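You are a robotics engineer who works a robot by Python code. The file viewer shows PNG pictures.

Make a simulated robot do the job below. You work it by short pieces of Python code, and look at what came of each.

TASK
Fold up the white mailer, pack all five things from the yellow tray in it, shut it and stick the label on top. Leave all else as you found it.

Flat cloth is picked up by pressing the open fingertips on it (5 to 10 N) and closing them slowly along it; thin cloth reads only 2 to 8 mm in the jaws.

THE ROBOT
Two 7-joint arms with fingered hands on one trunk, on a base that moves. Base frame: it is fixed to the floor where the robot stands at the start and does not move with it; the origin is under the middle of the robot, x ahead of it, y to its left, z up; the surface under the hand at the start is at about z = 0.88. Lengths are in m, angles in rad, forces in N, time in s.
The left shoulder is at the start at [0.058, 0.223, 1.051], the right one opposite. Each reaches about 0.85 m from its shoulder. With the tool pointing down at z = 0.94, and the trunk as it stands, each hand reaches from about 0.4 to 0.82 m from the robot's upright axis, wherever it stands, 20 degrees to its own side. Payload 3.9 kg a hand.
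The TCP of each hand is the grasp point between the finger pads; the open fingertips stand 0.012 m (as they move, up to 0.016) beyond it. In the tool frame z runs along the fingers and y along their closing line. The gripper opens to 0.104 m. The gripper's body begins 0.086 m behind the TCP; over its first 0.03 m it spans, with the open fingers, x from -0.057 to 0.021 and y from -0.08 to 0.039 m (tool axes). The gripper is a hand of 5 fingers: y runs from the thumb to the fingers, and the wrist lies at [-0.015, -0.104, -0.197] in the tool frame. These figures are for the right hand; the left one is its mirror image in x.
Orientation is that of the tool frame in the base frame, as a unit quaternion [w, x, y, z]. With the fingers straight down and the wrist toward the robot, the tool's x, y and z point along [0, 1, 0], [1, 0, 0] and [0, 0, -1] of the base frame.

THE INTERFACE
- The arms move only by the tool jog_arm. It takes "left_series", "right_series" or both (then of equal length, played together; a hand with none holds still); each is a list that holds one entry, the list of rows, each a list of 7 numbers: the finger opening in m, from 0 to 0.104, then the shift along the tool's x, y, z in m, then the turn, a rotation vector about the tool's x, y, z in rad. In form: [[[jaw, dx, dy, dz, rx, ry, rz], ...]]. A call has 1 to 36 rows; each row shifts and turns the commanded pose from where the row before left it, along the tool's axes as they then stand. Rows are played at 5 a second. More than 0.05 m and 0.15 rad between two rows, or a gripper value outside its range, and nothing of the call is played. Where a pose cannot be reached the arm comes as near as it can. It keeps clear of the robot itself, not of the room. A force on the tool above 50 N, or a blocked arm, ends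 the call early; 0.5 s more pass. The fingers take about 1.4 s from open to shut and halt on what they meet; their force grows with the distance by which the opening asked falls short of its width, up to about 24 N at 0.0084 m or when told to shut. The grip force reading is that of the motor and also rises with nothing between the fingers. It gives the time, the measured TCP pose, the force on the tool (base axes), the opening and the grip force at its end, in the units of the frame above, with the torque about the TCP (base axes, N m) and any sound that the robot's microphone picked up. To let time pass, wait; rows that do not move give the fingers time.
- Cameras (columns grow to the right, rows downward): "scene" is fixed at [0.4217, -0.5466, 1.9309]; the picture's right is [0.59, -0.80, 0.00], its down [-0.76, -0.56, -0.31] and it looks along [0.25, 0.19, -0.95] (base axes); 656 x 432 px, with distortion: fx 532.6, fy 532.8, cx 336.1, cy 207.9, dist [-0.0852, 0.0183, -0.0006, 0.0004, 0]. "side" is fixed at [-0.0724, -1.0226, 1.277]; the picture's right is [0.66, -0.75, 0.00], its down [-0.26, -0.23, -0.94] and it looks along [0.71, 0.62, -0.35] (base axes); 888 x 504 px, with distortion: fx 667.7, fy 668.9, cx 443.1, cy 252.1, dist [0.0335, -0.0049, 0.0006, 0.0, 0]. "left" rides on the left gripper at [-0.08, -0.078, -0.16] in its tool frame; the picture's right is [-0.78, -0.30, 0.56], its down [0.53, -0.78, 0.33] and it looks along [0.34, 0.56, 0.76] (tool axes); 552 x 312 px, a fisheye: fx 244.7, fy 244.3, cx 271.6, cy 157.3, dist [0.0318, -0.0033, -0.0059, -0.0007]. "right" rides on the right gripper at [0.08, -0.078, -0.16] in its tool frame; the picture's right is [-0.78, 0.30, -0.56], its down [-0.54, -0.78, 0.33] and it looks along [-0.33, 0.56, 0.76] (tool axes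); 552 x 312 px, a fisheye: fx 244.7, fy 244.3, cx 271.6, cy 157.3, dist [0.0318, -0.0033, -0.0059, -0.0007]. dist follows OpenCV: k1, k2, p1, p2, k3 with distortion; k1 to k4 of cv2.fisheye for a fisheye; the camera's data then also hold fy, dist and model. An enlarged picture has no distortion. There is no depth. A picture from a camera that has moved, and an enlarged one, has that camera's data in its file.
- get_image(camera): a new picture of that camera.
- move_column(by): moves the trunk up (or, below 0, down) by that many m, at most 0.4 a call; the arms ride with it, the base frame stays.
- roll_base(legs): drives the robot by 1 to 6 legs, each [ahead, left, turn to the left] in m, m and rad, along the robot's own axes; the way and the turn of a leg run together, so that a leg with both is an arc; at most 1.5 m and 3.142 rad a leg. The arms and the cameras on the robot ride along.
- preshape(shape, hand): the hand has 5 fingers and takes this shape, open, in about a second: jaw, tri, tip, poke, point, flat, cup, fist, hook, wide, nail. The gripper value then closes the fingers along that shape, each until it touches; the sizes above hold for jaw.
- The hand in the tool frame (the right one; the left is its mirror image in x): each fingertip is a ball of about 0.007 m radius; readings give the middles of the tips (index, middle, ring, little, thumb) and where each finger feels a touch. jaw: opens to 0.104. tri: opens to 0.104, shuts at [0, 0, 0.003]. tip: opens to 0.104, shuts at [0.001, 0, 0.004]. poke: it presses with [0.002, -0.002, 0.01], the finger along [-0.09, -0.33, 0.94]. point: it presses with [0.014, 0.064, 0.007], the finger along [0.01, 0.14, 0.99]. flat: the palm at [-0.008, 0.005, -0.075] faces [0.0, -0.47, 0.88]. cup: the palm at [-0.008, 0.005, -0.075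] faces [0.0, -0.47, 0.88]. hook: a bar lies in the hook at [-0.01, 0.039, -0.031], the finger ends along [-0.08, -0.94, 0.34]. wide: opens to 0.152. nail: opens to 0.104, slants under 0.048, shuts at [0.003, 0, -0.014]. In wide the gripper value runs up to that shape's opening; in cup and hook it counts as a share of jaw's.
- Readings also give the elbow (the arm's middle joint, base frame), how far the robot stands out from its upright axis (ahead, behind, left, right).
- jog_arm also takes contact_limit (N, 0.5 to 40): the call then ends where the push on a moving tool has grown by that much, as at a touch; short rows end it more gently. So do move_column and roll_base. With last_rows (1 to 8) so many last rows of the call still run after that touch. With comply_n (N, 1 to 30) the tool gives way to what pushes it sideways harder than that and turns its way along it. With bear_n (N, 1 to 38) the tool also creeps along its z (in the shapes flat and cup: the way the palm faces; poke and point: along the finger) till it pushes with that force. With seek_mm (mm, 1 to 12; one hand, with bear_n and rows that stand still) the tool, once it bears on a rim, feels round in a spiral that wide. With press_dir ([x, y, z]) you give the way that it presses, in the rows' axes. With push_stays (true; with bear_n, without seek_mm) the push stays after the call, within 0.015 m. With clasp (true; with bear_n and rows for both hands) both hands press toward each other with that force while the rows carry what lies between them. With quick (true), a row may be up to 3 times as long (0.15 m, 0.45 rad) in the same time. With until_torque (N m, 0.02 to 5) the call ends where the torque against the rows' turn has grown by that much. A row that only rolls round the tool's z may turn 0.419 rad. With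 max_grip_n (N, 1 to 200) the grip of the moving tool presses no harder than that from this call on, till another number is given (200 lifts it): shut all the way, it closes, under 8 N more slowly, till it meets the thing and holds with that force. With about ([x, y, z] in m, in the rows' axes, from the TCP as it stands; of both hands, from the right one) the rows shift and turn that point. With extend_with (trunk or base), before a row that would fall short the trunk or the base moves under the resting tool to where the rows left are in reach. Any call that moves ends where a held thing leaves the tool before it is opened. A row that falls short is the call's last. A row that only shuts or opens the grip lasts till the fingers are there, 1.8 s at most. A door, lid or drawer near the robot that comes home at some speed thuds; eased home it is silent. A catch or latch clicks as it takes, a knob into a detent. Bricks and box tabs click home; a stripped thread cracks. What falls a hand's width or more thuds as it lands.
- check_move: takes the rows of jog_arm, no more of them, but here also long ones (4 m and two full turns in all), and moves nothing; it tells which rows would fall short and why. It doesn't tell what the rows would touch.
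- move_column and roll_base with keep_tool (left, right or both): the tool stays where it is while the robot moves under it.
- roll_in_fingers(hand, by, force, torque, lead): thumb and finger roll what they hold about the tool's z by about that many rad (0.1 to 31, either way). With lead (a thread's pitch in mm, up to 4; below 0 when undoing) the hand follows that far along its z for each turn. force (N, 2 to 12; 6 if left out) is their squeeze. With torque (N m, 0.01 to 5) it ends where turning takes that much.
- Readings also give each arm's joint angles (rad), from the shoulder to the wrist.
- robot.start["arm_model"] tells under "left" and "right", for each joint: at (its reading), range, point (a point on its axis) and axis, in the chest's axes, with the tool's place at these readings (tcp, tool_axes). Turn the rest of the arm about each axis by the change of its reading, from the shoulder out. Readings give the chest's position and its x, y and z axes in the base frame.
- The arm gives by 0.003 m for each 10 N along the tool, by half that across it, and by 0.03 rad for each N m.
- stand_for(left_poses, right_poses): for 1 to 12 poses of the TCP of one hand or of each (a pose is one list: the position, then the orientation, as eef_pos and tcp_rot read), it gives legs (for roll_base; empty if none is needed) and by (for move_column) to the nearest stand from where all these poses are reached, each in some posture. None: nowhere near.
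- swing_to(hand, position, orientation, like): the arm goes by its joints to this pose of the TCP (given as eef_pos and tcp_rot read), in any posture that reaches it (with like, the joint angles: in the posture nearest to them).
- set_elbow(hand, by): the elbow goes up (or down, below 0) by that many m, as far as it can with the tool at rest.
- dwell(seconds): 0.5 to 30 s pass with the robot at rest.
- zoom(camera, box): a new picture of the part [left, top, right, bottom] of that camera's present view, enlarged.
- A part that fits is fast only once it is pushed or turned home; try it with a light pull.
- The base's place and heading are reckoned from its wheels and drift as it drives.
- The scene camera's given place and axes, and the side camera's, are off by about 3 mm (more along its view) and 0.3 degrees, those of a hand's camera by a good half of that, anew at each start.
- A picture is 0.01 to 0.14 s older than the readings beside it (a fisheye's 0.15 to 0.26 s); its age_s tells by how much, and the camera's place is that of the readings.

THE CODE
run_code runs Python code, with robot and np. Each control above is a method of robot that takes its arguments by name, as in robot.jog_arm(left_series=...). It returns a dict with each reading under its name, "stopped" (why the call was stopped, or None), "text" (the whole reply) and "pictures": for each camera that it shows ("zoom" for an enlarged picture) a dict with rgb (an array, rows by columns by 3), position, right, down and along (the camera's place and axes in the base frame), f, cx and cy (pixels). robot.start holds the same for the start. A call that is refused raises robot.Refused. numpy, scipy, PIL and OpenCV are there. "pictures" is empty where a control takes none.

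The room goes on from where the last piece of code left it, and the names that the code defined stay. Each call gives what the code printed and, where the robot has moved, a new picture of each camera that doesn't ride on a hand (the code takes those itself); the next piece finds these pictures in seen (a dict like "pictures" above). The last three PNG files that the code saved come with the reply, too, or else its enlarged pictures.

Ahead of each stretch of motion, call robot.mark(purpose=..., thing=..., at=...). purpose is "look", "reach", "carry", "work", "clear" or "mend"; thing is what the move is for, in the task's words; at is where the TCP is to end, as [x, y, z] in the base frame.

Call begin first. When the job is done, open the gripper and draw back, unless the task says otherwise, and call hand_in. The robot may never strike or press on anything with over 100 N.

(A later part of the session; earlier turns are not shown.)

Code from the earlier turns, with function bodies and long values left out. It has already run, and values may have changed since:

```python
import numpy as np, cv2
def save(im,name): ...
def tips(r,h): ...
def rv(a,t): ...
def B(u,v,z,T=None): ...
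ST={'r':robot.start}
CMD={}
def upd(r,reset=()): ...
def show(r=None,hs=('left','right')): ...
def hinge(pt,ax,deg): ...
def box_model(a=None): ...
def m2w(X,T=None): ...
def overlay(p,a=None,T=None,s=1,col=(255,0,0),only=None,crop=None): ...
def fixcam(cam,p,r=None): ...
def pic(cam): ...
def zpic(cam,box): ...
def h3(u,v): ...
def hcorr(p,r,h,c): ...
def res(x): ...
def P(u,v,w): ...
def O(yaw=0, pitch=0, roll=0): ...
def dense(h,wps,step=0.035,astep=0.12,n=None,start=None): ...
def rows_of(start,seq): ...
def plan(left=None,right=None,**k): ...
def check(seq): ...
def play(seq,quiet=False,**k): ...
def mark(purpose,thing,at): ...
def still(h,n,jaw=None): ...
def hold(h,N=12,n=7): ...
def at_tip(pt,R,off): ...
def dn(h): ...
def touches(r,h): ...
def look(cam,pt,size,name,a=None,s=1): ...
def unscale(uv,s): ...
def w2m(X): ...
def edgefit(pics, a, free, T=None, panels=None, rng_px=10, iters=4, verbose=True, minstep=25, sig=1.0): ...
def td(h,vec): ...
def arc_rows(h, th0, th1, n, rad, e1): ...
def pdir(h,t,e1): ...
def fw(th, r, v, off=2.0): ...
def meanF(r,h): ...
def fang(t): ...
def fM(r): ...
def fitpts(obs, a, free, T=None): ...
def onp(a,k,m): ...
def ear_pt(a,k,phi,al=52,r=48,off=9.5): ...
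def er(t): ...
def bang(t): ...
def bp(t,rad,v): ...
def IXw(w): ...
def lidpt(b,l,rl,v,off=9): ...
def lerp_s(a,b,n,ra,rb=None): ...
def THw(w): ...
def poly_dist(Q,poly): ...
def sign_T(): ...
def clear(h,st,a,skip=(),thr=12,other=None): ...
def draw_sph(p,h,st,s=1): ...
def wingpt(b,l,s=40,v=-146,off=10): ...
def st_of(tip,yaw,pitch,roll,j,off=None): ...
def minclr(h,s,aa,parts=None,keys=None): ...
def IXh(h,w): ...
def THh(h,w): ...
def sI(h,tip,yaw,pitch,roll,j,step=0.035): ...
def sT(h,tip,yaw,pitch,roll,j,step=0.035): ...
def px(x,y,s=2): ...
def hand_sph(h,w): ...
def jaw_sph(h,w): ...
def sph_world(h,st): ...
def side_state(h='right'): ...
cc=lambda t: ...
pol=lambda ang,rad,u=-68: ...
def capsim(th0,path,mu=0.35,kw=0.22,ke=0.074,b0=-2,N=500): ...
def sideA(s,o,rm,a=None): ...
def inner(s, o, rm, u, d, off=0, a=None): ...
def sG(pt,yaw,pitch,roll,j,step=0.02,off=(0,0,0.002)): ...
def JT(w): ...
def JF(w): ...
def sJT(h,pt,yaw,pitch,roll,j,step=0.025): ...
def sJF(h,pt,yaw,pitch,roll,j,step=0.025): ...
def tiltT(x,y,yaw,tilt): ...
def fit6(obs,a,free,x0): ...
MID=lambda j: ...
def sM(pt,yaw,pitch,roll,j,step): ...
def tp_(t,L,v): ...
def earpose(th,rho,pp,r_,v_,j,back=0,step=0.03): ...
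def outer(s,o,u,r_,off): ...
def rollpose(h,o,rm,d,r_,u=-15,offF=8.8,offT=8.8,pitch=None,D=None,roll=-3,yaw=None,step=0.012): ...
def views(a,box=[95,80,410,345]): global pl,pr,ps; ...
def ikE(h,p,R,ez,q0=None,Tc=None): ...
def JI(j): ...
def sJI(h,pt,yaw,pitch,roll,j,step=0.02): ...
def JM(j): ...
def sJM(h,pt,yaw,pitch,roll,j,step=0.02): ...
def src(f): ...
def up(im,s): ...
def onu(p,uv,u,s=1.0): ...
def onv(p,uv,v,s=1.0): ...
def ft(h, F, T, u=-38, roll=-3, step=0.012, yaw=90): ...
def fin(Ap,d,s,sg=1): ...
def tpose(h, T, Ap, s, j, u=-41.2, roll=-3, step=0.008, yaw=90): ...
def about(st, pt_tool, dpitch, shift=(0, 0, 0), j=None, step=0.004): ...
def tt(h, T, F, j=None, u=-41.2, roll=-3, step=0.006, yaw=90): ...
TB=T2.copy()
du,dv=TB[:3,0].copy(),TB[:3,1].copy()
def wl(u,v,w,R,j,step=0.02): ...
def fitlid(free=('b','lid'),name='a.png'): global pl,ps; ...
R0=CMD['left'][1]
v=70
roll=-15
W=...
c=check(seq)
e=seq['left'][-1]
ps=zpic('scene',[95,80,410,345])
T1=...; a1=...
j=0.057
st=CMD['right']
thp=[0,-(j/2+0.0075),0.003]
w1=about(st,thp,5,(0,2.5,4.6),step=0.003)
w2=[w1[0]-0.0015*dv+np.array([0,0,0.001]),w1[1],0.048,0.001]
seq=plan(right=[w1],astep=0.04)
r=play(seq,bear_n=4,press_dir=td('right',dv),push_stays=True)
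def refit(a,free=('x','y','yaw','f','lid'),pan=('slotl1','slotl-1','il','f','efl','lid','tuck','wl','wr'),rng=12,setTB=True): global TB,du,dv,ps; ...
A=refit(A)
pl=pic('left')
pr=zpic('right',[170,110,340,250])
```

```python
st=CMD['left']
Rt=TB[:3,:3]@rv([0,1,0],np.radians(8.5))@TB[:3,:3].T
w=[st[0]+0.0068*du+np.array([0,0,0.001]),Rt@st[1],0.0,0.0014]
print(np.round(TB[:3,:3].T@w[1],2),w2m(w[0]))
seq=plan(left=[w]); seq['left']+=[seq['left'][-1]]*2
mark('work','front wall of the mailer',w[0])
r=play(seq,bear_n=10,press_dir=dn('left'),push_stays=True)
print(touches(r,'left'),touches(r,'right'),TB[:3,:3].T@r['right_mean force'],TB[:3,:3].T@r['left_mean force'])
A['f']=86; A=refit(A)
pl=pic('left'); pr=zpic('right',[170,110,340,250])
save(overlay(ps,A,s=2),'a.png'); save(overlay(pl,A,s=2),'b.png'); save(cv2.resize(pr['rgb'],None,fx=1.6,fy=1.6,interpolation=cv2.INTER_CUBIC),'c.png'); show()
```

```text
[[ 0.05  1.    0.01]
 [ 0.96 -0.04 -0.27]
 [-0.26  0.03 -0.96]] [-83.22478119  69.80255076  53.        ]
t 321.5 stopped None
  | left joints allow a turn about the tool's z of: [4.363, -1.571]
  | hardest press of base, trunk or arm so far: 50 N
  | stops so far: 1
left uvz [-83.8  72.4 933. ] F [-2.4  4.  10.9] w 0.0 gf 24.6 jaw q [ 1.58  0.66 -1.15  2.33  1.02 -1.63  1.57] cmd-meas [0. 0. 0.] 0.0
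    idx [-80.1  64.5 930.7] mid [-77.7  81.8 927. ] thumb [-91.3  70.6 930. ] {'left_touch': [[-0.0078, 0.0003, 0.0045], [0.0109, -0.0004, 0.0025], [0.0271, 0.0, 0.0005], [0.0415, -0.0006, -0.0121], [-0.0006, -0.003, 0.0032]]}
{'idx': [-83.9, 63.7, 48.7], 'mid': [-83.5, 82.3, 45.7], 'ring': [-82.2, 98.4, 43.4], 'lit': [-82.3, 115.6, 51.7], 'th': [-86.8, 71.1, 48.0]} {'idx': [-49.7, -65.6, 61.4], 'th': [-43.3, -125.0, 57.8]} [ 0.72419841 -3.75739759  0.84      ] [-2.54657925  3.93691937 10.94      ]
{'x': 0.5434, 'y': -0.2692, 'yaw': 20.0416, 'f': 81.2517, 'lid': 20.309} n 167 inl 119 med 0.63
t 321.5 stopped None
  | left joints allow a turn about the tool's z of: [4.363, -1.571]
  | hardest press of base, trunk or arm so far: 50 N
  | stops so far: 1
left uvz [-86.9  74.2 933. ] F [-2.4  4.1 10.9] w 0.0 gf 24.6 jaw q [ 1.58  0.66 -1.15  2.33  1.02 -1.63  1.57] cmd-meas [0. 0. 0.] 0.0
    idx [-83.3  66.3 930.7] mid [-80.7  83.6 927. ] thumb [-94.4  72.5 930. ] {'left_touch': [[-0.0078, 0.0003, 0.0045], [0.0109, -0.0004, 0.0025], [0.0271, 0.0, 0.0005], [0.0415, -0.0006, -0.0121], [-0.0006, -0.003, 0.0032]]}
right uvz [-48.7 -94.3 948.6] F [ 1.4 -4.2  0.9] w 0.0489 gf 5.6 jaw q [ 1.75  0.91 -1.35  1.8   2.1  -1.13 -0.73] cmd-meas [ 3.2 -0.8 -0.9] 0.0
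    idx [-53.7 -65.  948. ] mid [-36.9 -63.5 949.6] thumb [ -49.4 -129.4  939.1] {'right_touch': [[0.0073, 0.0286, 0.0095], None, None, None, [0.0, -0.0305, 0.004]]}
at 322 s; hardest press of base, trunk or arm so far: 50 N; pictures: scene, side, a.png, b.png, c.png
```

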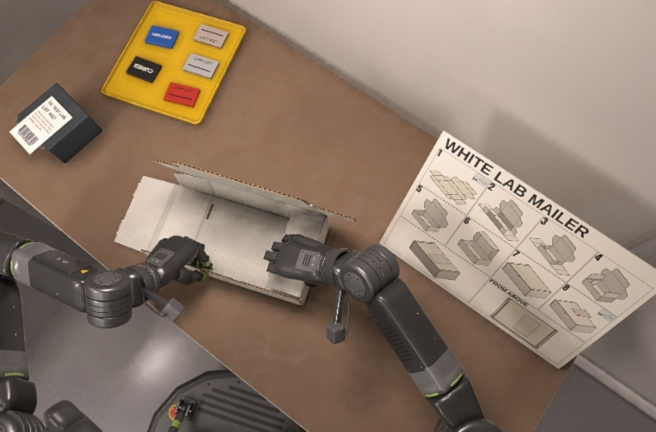

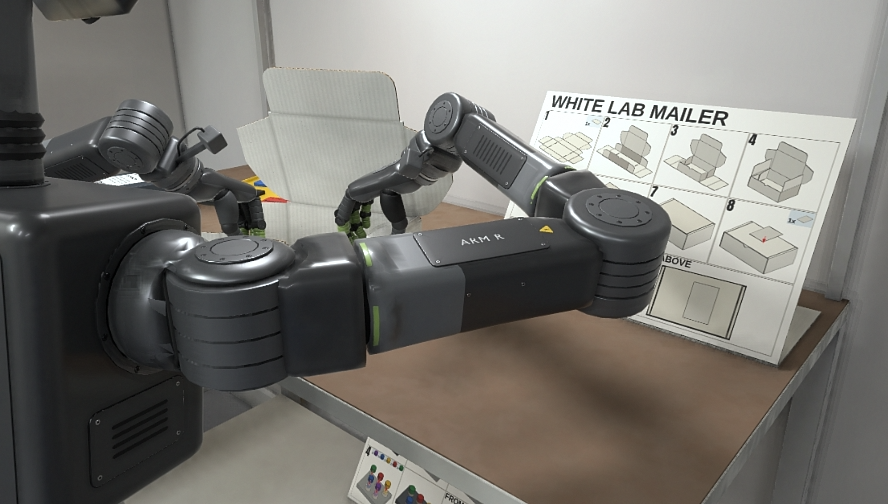

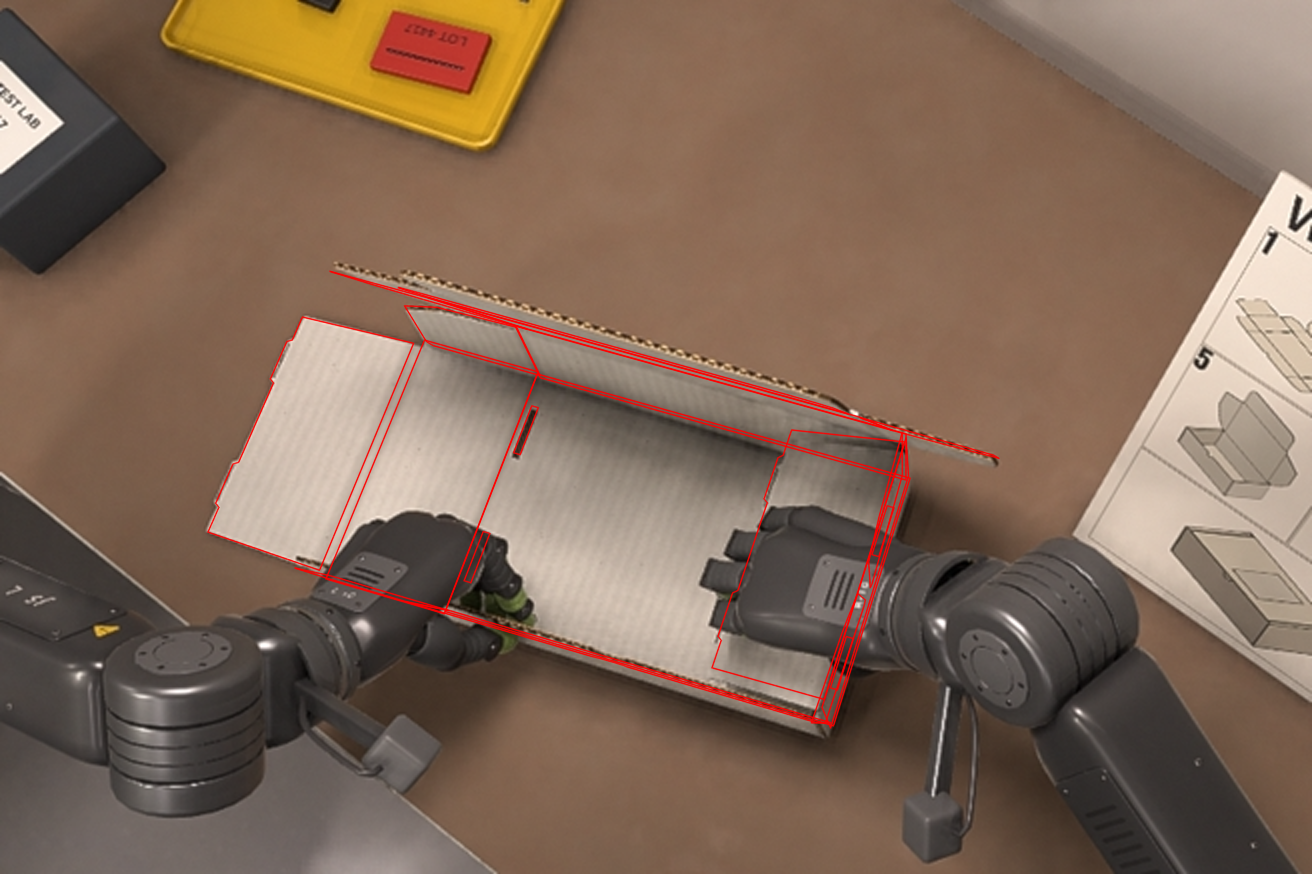

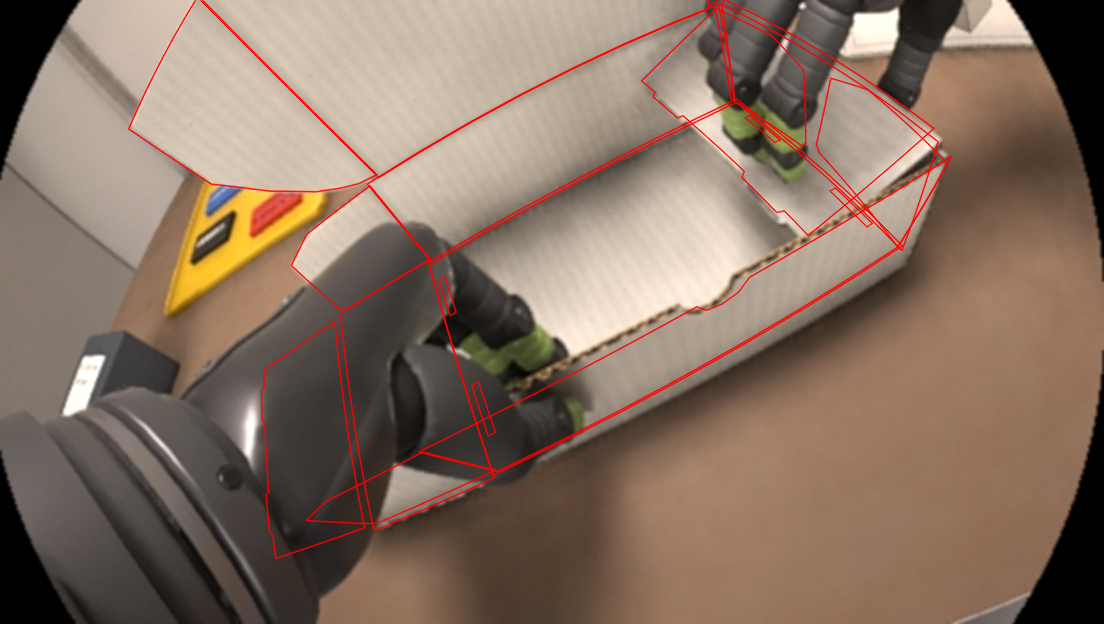

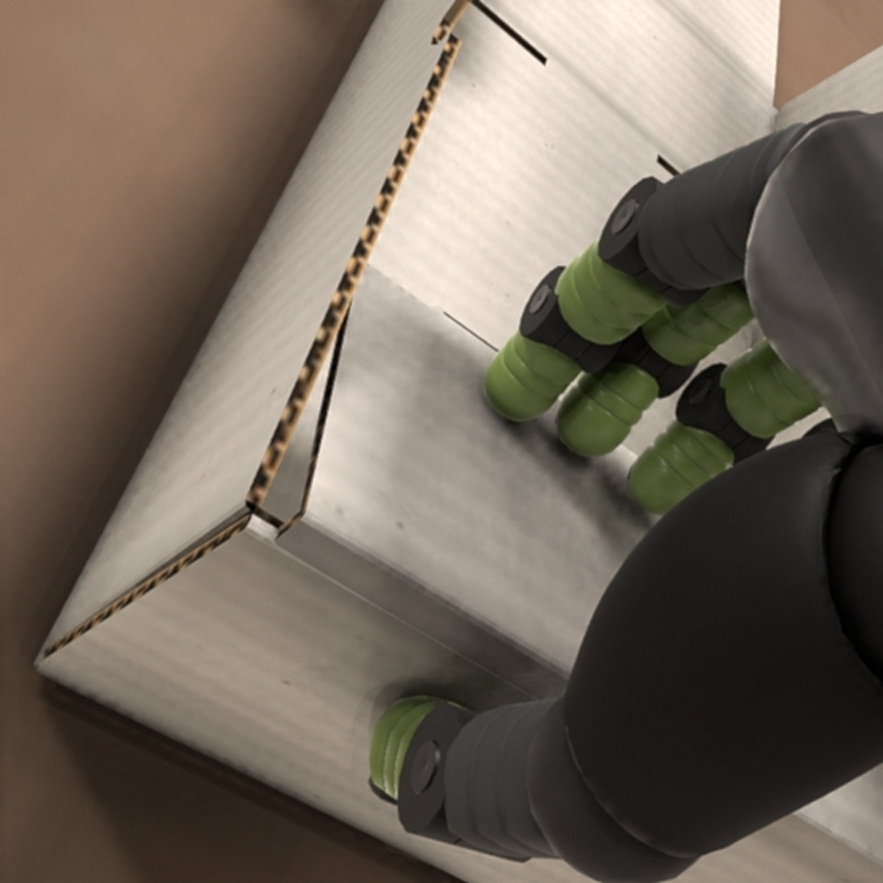

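```python
A['f']=89
T,_=edgefit([ps],A,['x','y','yaw'],panels=['slotl1','slotl-1','il'],rng_px=10)
TB=T.copy(); du,dv=TB[:3,0].copy(),TB[:3,1].copy()
pl=zpic('left',[40,0,300,200]); 
_,a2=edgefit([ps,pl],A,['b','lid'],panels=['ebl','wl','tuck','wr'],rng_px=14)
save(overlay(ps,a2,s=2),'a.png'); save(overlay(pl,a2,s=2),'b.png')
p3=look('scene',P(75,-115,70),30,'c.png',a=a2,s=1.4); show()
```

```text
{'x': 0.5394, 'y': -0.2704, 'yaw': 19.1425} n 59 inl 58 med 0.25
{'b': 87.4823, 'lid': 16.2099} n 134 inl 127 med 0.55
t 321.5 stopped None
  | left joints allow a turn about the tool's z of: [4.363, -1.571]
  | hardest press of base, trunk or arm so far: 50 N
  | stops so far: 1
left uvz [-83.9  72.7 933. ] F [-2.4  4.  10.9] w 0.0 gf 24.6 jaw q [ 1.58  0.66 -1.15  2.33  1.02 -1.63  1.57] cmd-meas [0. 0. 0.] 0.0
    idx [-80.2  64.8 930.7] mid [-77.9  82.1 927. ] thumb [-91.4  70.8 930. ] {'left_touch': [[-0.0078, 0.0003, 0.0045], [0.0109, -0.0004, 0.0025], [0.0271, 0.0, 0.0005], [0.0415, -0.0006, -0.0121], [-0.0006, -0.003, 0.0032]]}
right uvz [-43.1 -95.2 948.6] F [ 1.5 -4.2  0.9] w 0.0489 gf 5.6 jaw q [ 1.75  0.91 -1.35  1.8   2.1  -1.13 -0.73] cmd-meas [ 3.2 -0.7 -0.9] 0.0
    idx [-48.6 -66.  948. ] mid [-31.8 -64.3 949.6] thumb [ -43.3 -130.3  939.1] {'right_touch': [[0.0073, 0.0286, 0.0095], None, None, None, [0.0, -0.0305, 0.004]]}
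at 322 s; hardest press of base, trunk or arm so far: 50 N; pictures: a.png, b.png, c.png
```

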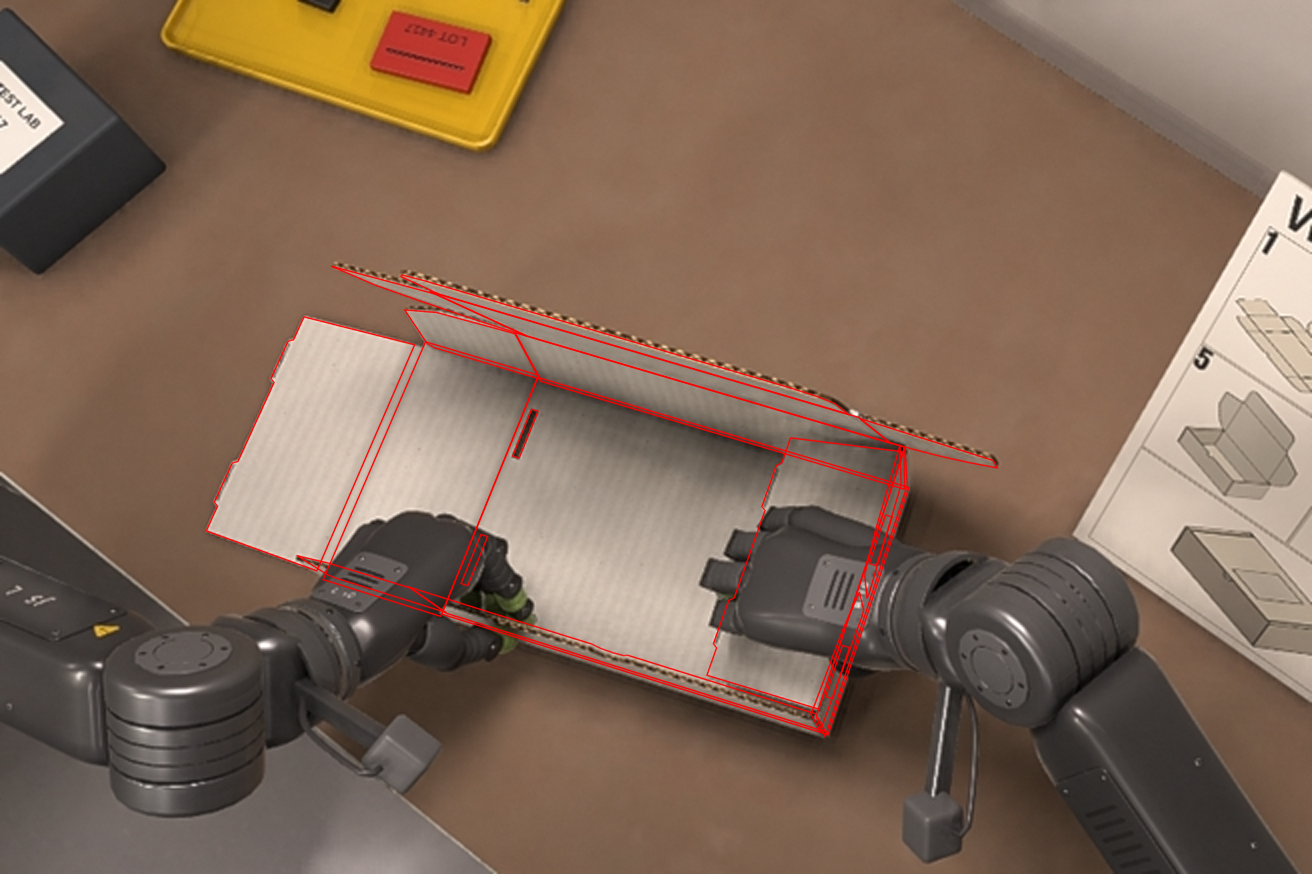

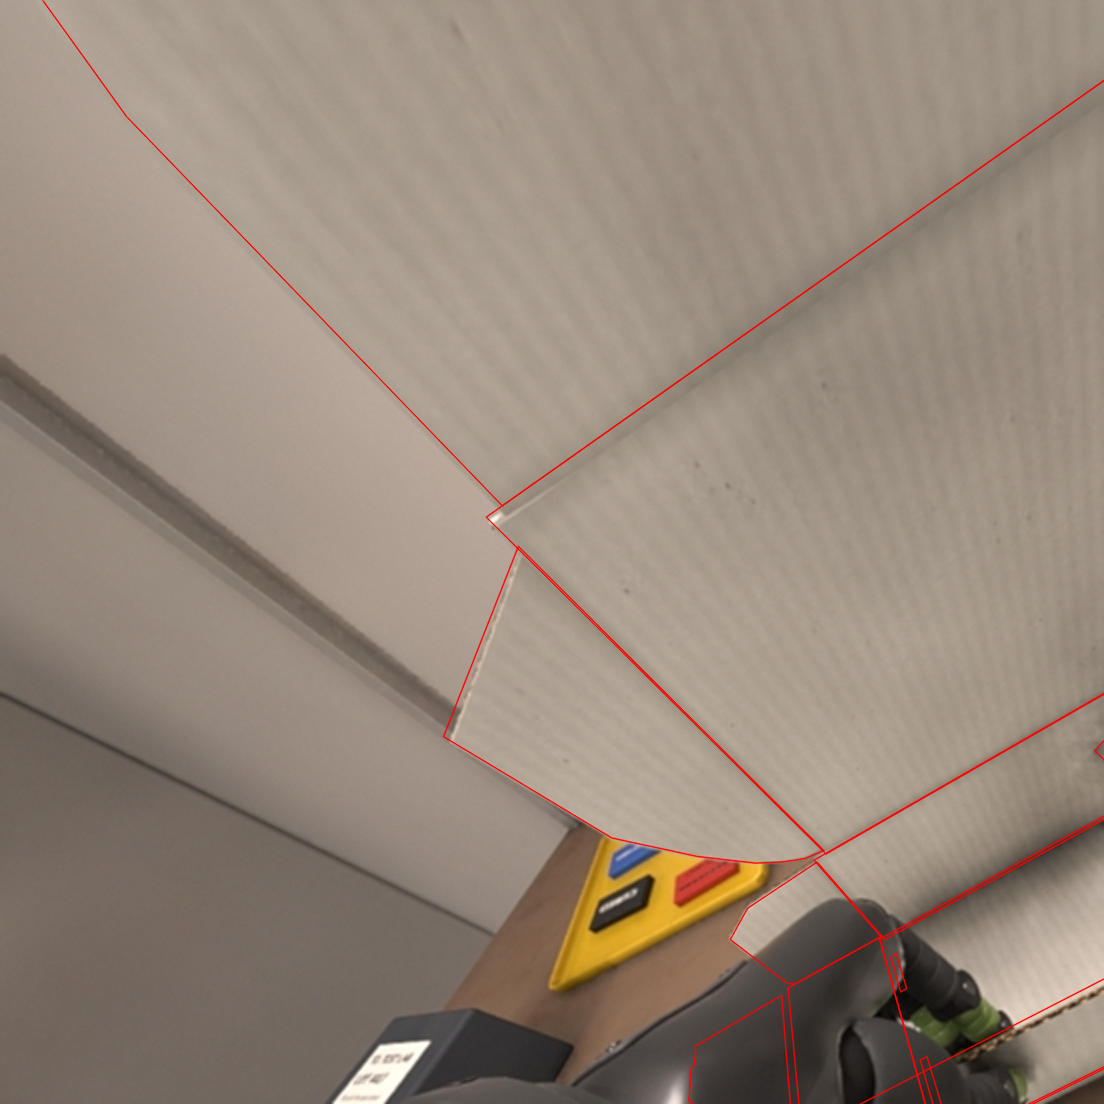

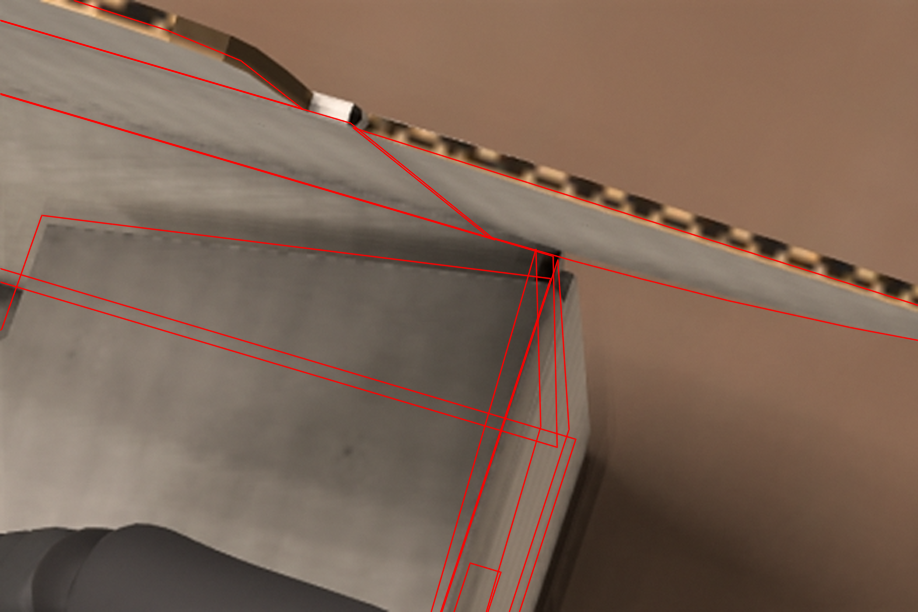

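```python
A=dict(a2)
r=upd(ST['r'],['right']); CMD['right'][2]=0.048; CMD['right'][0]=CMD['right'][0]+0.0006*dv
print(w2m(CMD['right'][0]+CMD['right'][1]@JT(0.048)),w2m(CMD['right'][0]+CMD['right'][1]@JF(0.048)))
Ap=(-122,84); tv=-124.8
W=[tt('right',(tv,49),fin(Ap,55,34),u=-42,step=0.004),tt('right',(tv,40),fin(Ap,55,48),u=-42,step=0.004),tt('right',(tv,35),fin(Ap,54,58),u=-42,step=0.004)]
seq=plan(right=W,astep=0.05); s=seq['right']
for i in range(len(s)-1): s[i][2]=0.5*(s[i][2]+s[i+1][2])
print(len(s),[round(x[2],4) for x in s]); s+=[s[-1]]*2
mark('work','right side wall of the mailer',s[-1][0])
r=play(seq); print(touches(r,'right'),TB[:3,:3].T@r['right_mean force'],TB[:3,:3].T@r['left_mean force'],r['right_fingertips'])
pl=pic('left'); pr=zpic('right',[170,110,340,250])
save(cv2.resize(pl['rgb'],None,fx=2,fy=2,interpolation=cv2.INTER_CUBIC),'b.png'); save(cv2.resize(pr['rgb'],None,fx=1.6,fy=1.6,interpolation=cv2.INTER_CUBIC),'a.png')
p3=look('scene',P(75,-115,70),30,'c.png',a=A,s=1.4)
```

```text
[ -43.25738195 -125.21826433   58.64049681] [-39.65646431 -63.29145422  68.26565037]
7 [0.043, 0.0398, 0.0369, 0.0342, 0.0309, 0.0268, 0.0246]
t 324.0 stopped None
  | right joints allow a turn about the tool's z of: [3.316, -2.443]
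  | hardest press of base, trunk or arm so far: 50 N
  | stops so far: 1
right uvz [ -40.1 -109.5  930.3] F [  0.3 -14.   10.1] w 0.0256 gf 11.9 jaw q [ 1.68  0.96 -1.33  1.8   2.12 -1.11 -0.82] cmd-meas [-2.1  3.5 -6.5] 0.5
    idx [-45.7 -94.6 930.5] mid [-28.6 -93.9 931.4] thumb [ -39.6 -127.8  926.3] {'right_touch': [[0.0063, 0.0101, 0.0042], [-0.0111, 0.009, 0.0042], None, None, [0.0002, -0.0137, 0.0024]]}
{'idx': [-46.1, -98.7, 45.8], 'mid': [-28.8, -99.9, 46.6], 'th': [-40.1, -122.5, 43.3]} [ -0.19049052 -13.63126602   9.19      ] [-1.54983198  7.15378367 10.04      ] [[0.0058, 0.0147, 0.0024], [-0.0114, 0.0155, 0.0027], [-0.0277, 0.0158, 0.0008], [-0.0416, 0.0184, -0.0119], [-0.0004, -0.0187, 0.0004]]
at 324 s; hardest press of base, trunk or arm so far: 50 N; pictures: scene, side, b.png, a.png, c.png
```

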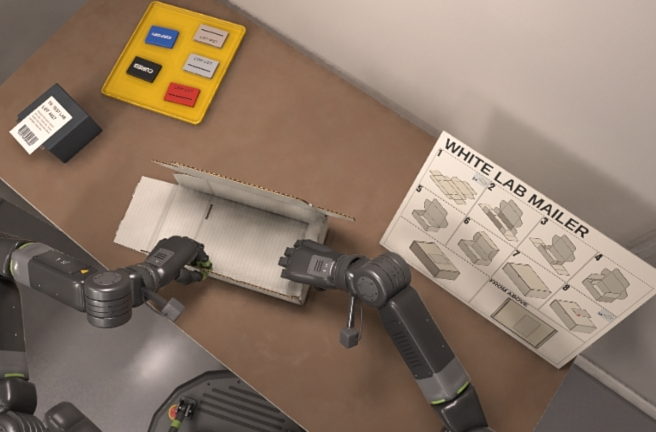

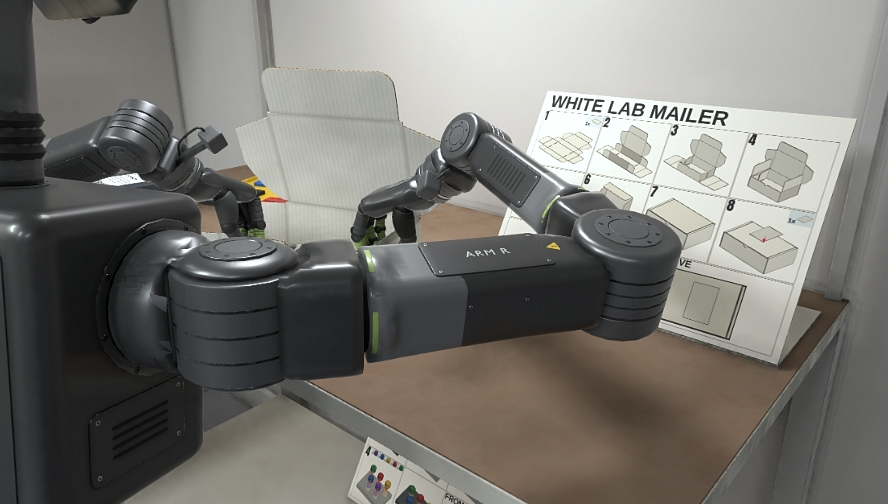

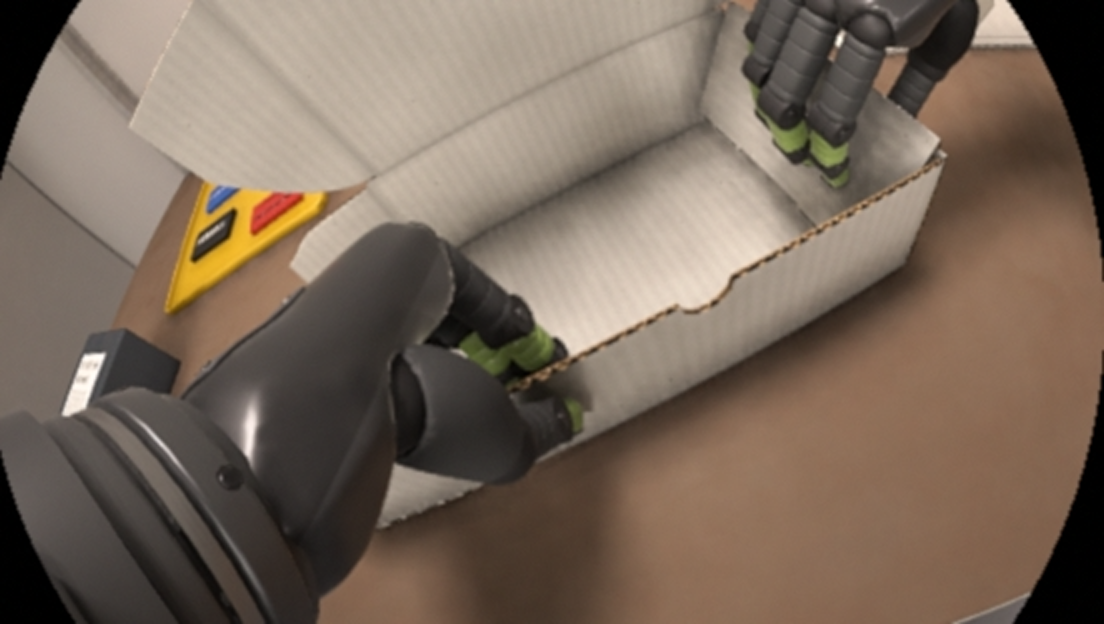

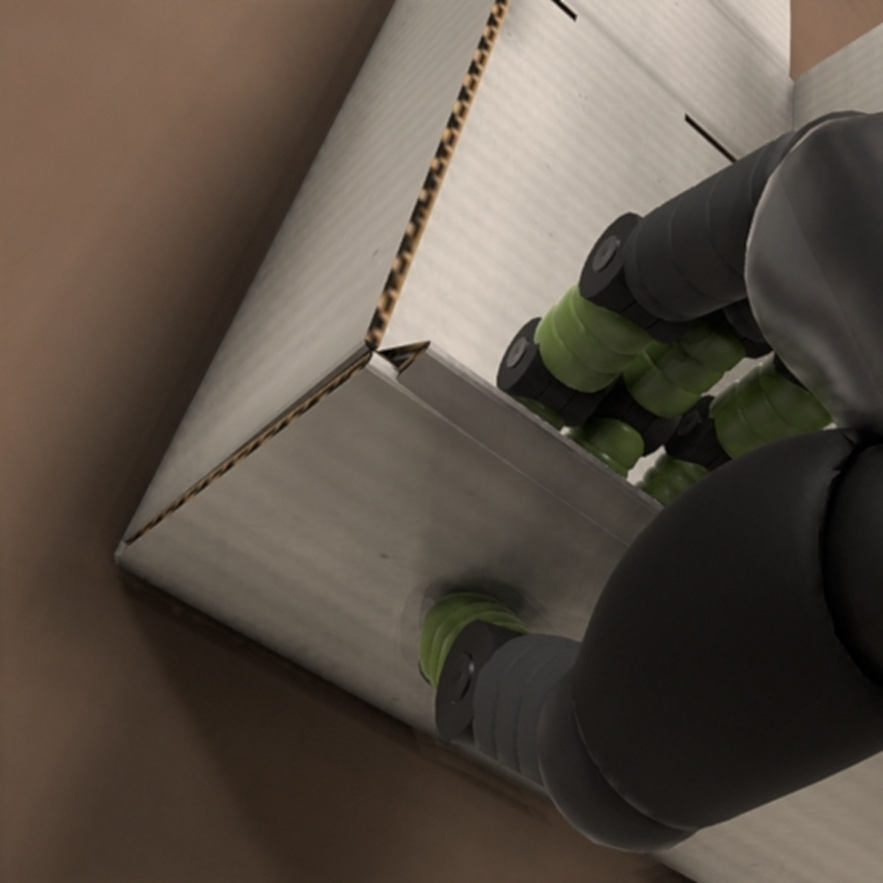

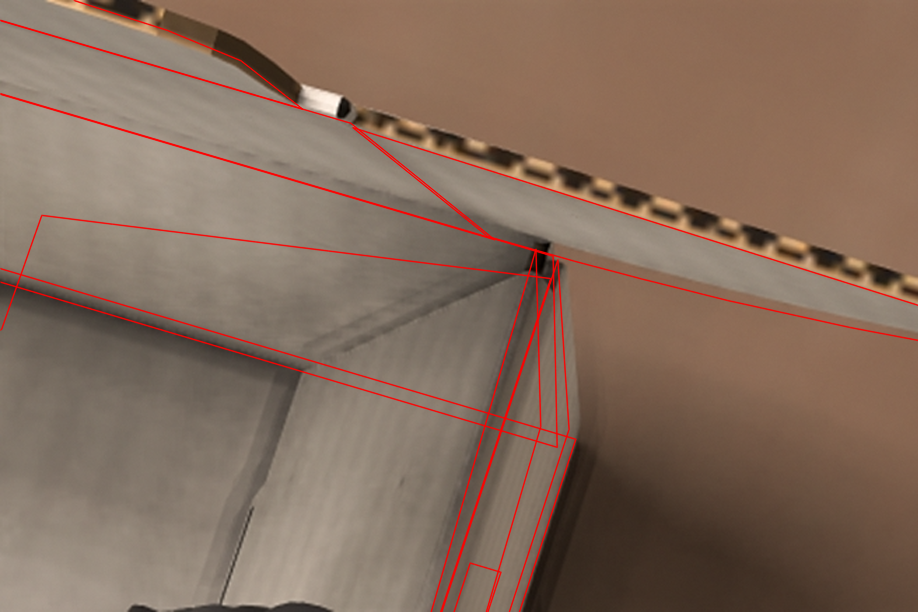

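```python
W=[sG(P(-42,-113.5,41),90,6,-3,0.016,0.003),sG(P(-42,-120,40),90,1,-3,0.0,0.003)]
seq=plan(right=W,astep=0.05); s=seq['right']; print(len(s),[round(x[2],4) for x in s]); s+=[s[-1]]*4
mark('work','right side wall of the mailer',s[-1][0])
r=play(seq); print(touches(r,'right'),TB[:3,:3].T@r['right_mean force'],TB[:3,:3].T@r['left_mean force'],r['right_fingertips'])
pl=zpic('left',[320,0,500,140]); pr=zpic('right',[170,110,340,250])
save(cv2.resize(pl['rgb'],None,fx=1.6,fy=1.6,interpolation=cv2.INTER_CUBIC),'b.png'); save(cv2.resize(pr['rgb'],None,fx=1.6,fy=1.6,interpolation=cv2.INTER_CUBIC),'a.png')
p3=look('scene',P(55,-115,40),30,'c.png',s=1.4)
```

```text
5 [0.0215, 0.0183, 0.0142, 0.0071, 0.0]
t 326.0 stopped None
  | right joints allow a turn about the tool's z of: [3.84, -2.443]
  | hardest press of base, trunk or arm so far: 50 N
  | stops so far: 1
right uvz [ -38.5 -117.1  927.5] F [2.6 2.6 3. ] w 0.014 gf 23.9 jaw q [ 1.77  0.9  -1.4   1.8   2.02 -1.21 -0.72] cmd-meas [-3.6 -2.9 -3.5] 0.5
    idx [ -46.4 -103.5  923.5] mid [ -28.4 -103.5  925.7] thumb [ -39.6 -129.1  926.1] {'right_touch': [[0.0076, 0.0091, 0.0044], [-0.0096, 0.0079, 0.0041], [-0.0271, 0.0068, 0.001], None, [0.0009, -0.0074, 0.0013]]}
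{'idx': [-45.8, -107.9, 40.9], 'mid': [-28.6, -109.2, 42.1], 'ring': [-11.3, -110.4, 46.2], 'th': [-39.3, -124.5, 44.0]} [2.38293941 2.68717319 2.72      ] [-1.85841091  1.62951186  9.97      ] [[0.0082, 0.0135, 0.0039], [-0.0099, 0.0136, 0.0027], [-0.0271, 0.0127, 0.0003], [-0.0425, 0.0118, -0.0116], [0.0012, -0.012, 0.001]]
at 326 s; hardest press of base, trunk or arm so far: 50 N; pictures: scene, side, b.png, a.png, c.png
```

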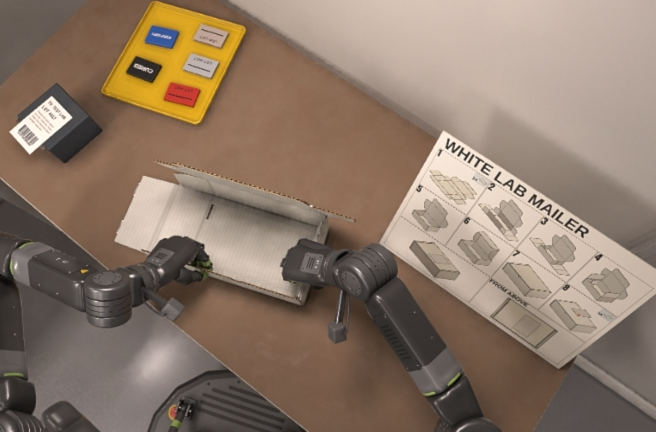

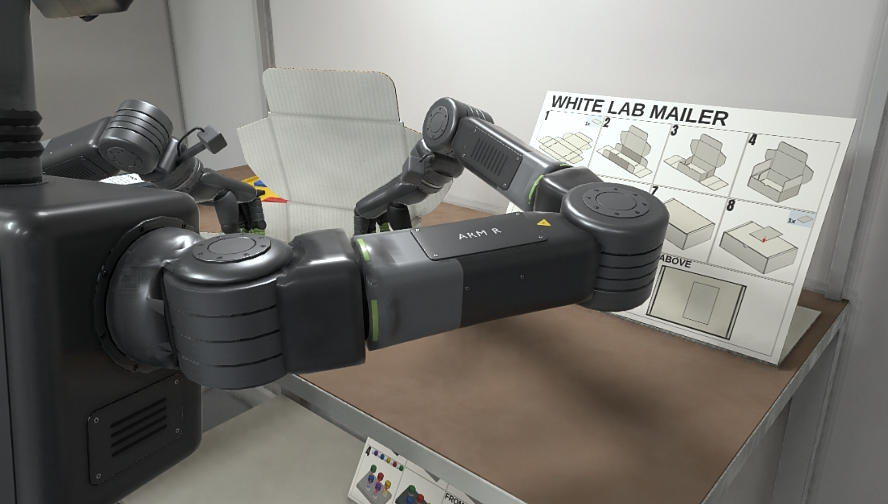

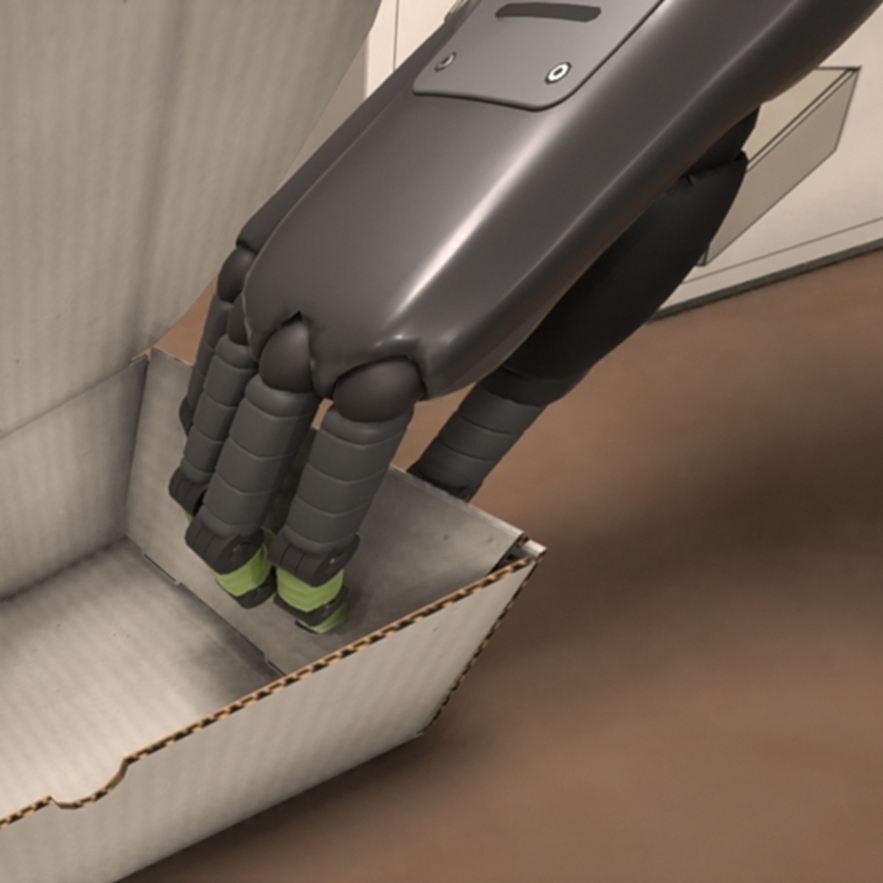

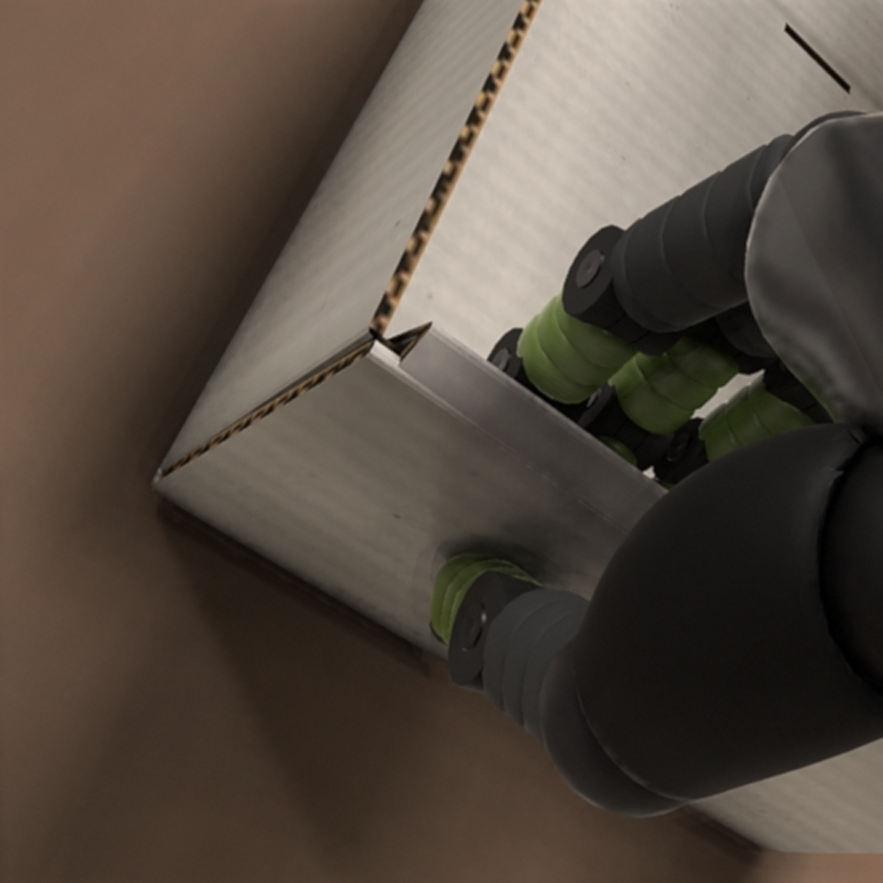

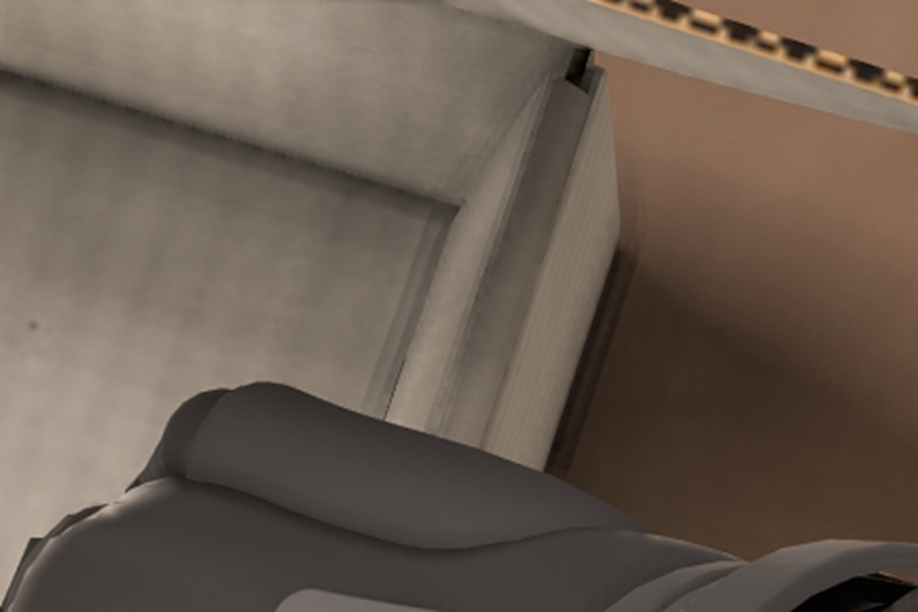

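```python
pA=zpic('right',[215,140,275,190]); save(cv2.resize(pA['rgb'],None,fx=1.6,fy=1.6,interpolation=cv2.INTER_CUBIC),'a.png')
pB=zpic('left',[335,55,405,115]); save(cv2.resize(pB['rgb'],None,fx=1.6,fy=1.6,interpolation=cv2.INTER_CUBIC),'b.png')
pC=zpic('left',[410,45,470,105]); save(cv2.resize(pC['rgb'],None,fx=1.6,fy=1.6,interpolation=cv2.INTER_CUBIC),'c.png')
ps=zpic('scene',[95,80,410,345]); T,_=edgefit([ps],A,['x','y','yaw'],panels=['slotl1','slotl-1','il'],rng_px=10)
TB=T.copy(); du,dv=TB[:3,0].copy(),TB[:3,1].copy(); print(touches(ST['r'],'right'))
```

```text
{'x': 0.5395, 'y': -0.2707, 'yaw': 19.0842} n 58 inl 57 med 0.27
{'idx': [-45.7, -107.7, 40.9], 'mid': [-28.5, -108.9, 42.1], 'ring': [-11.2, -110.2, 46.2], 'th': [-39.2, -124.3, 44.0]}
at 326 s; hardest press of base, trunk or arm so far: 50 N; pictures: a.png, b.png, c.png
```

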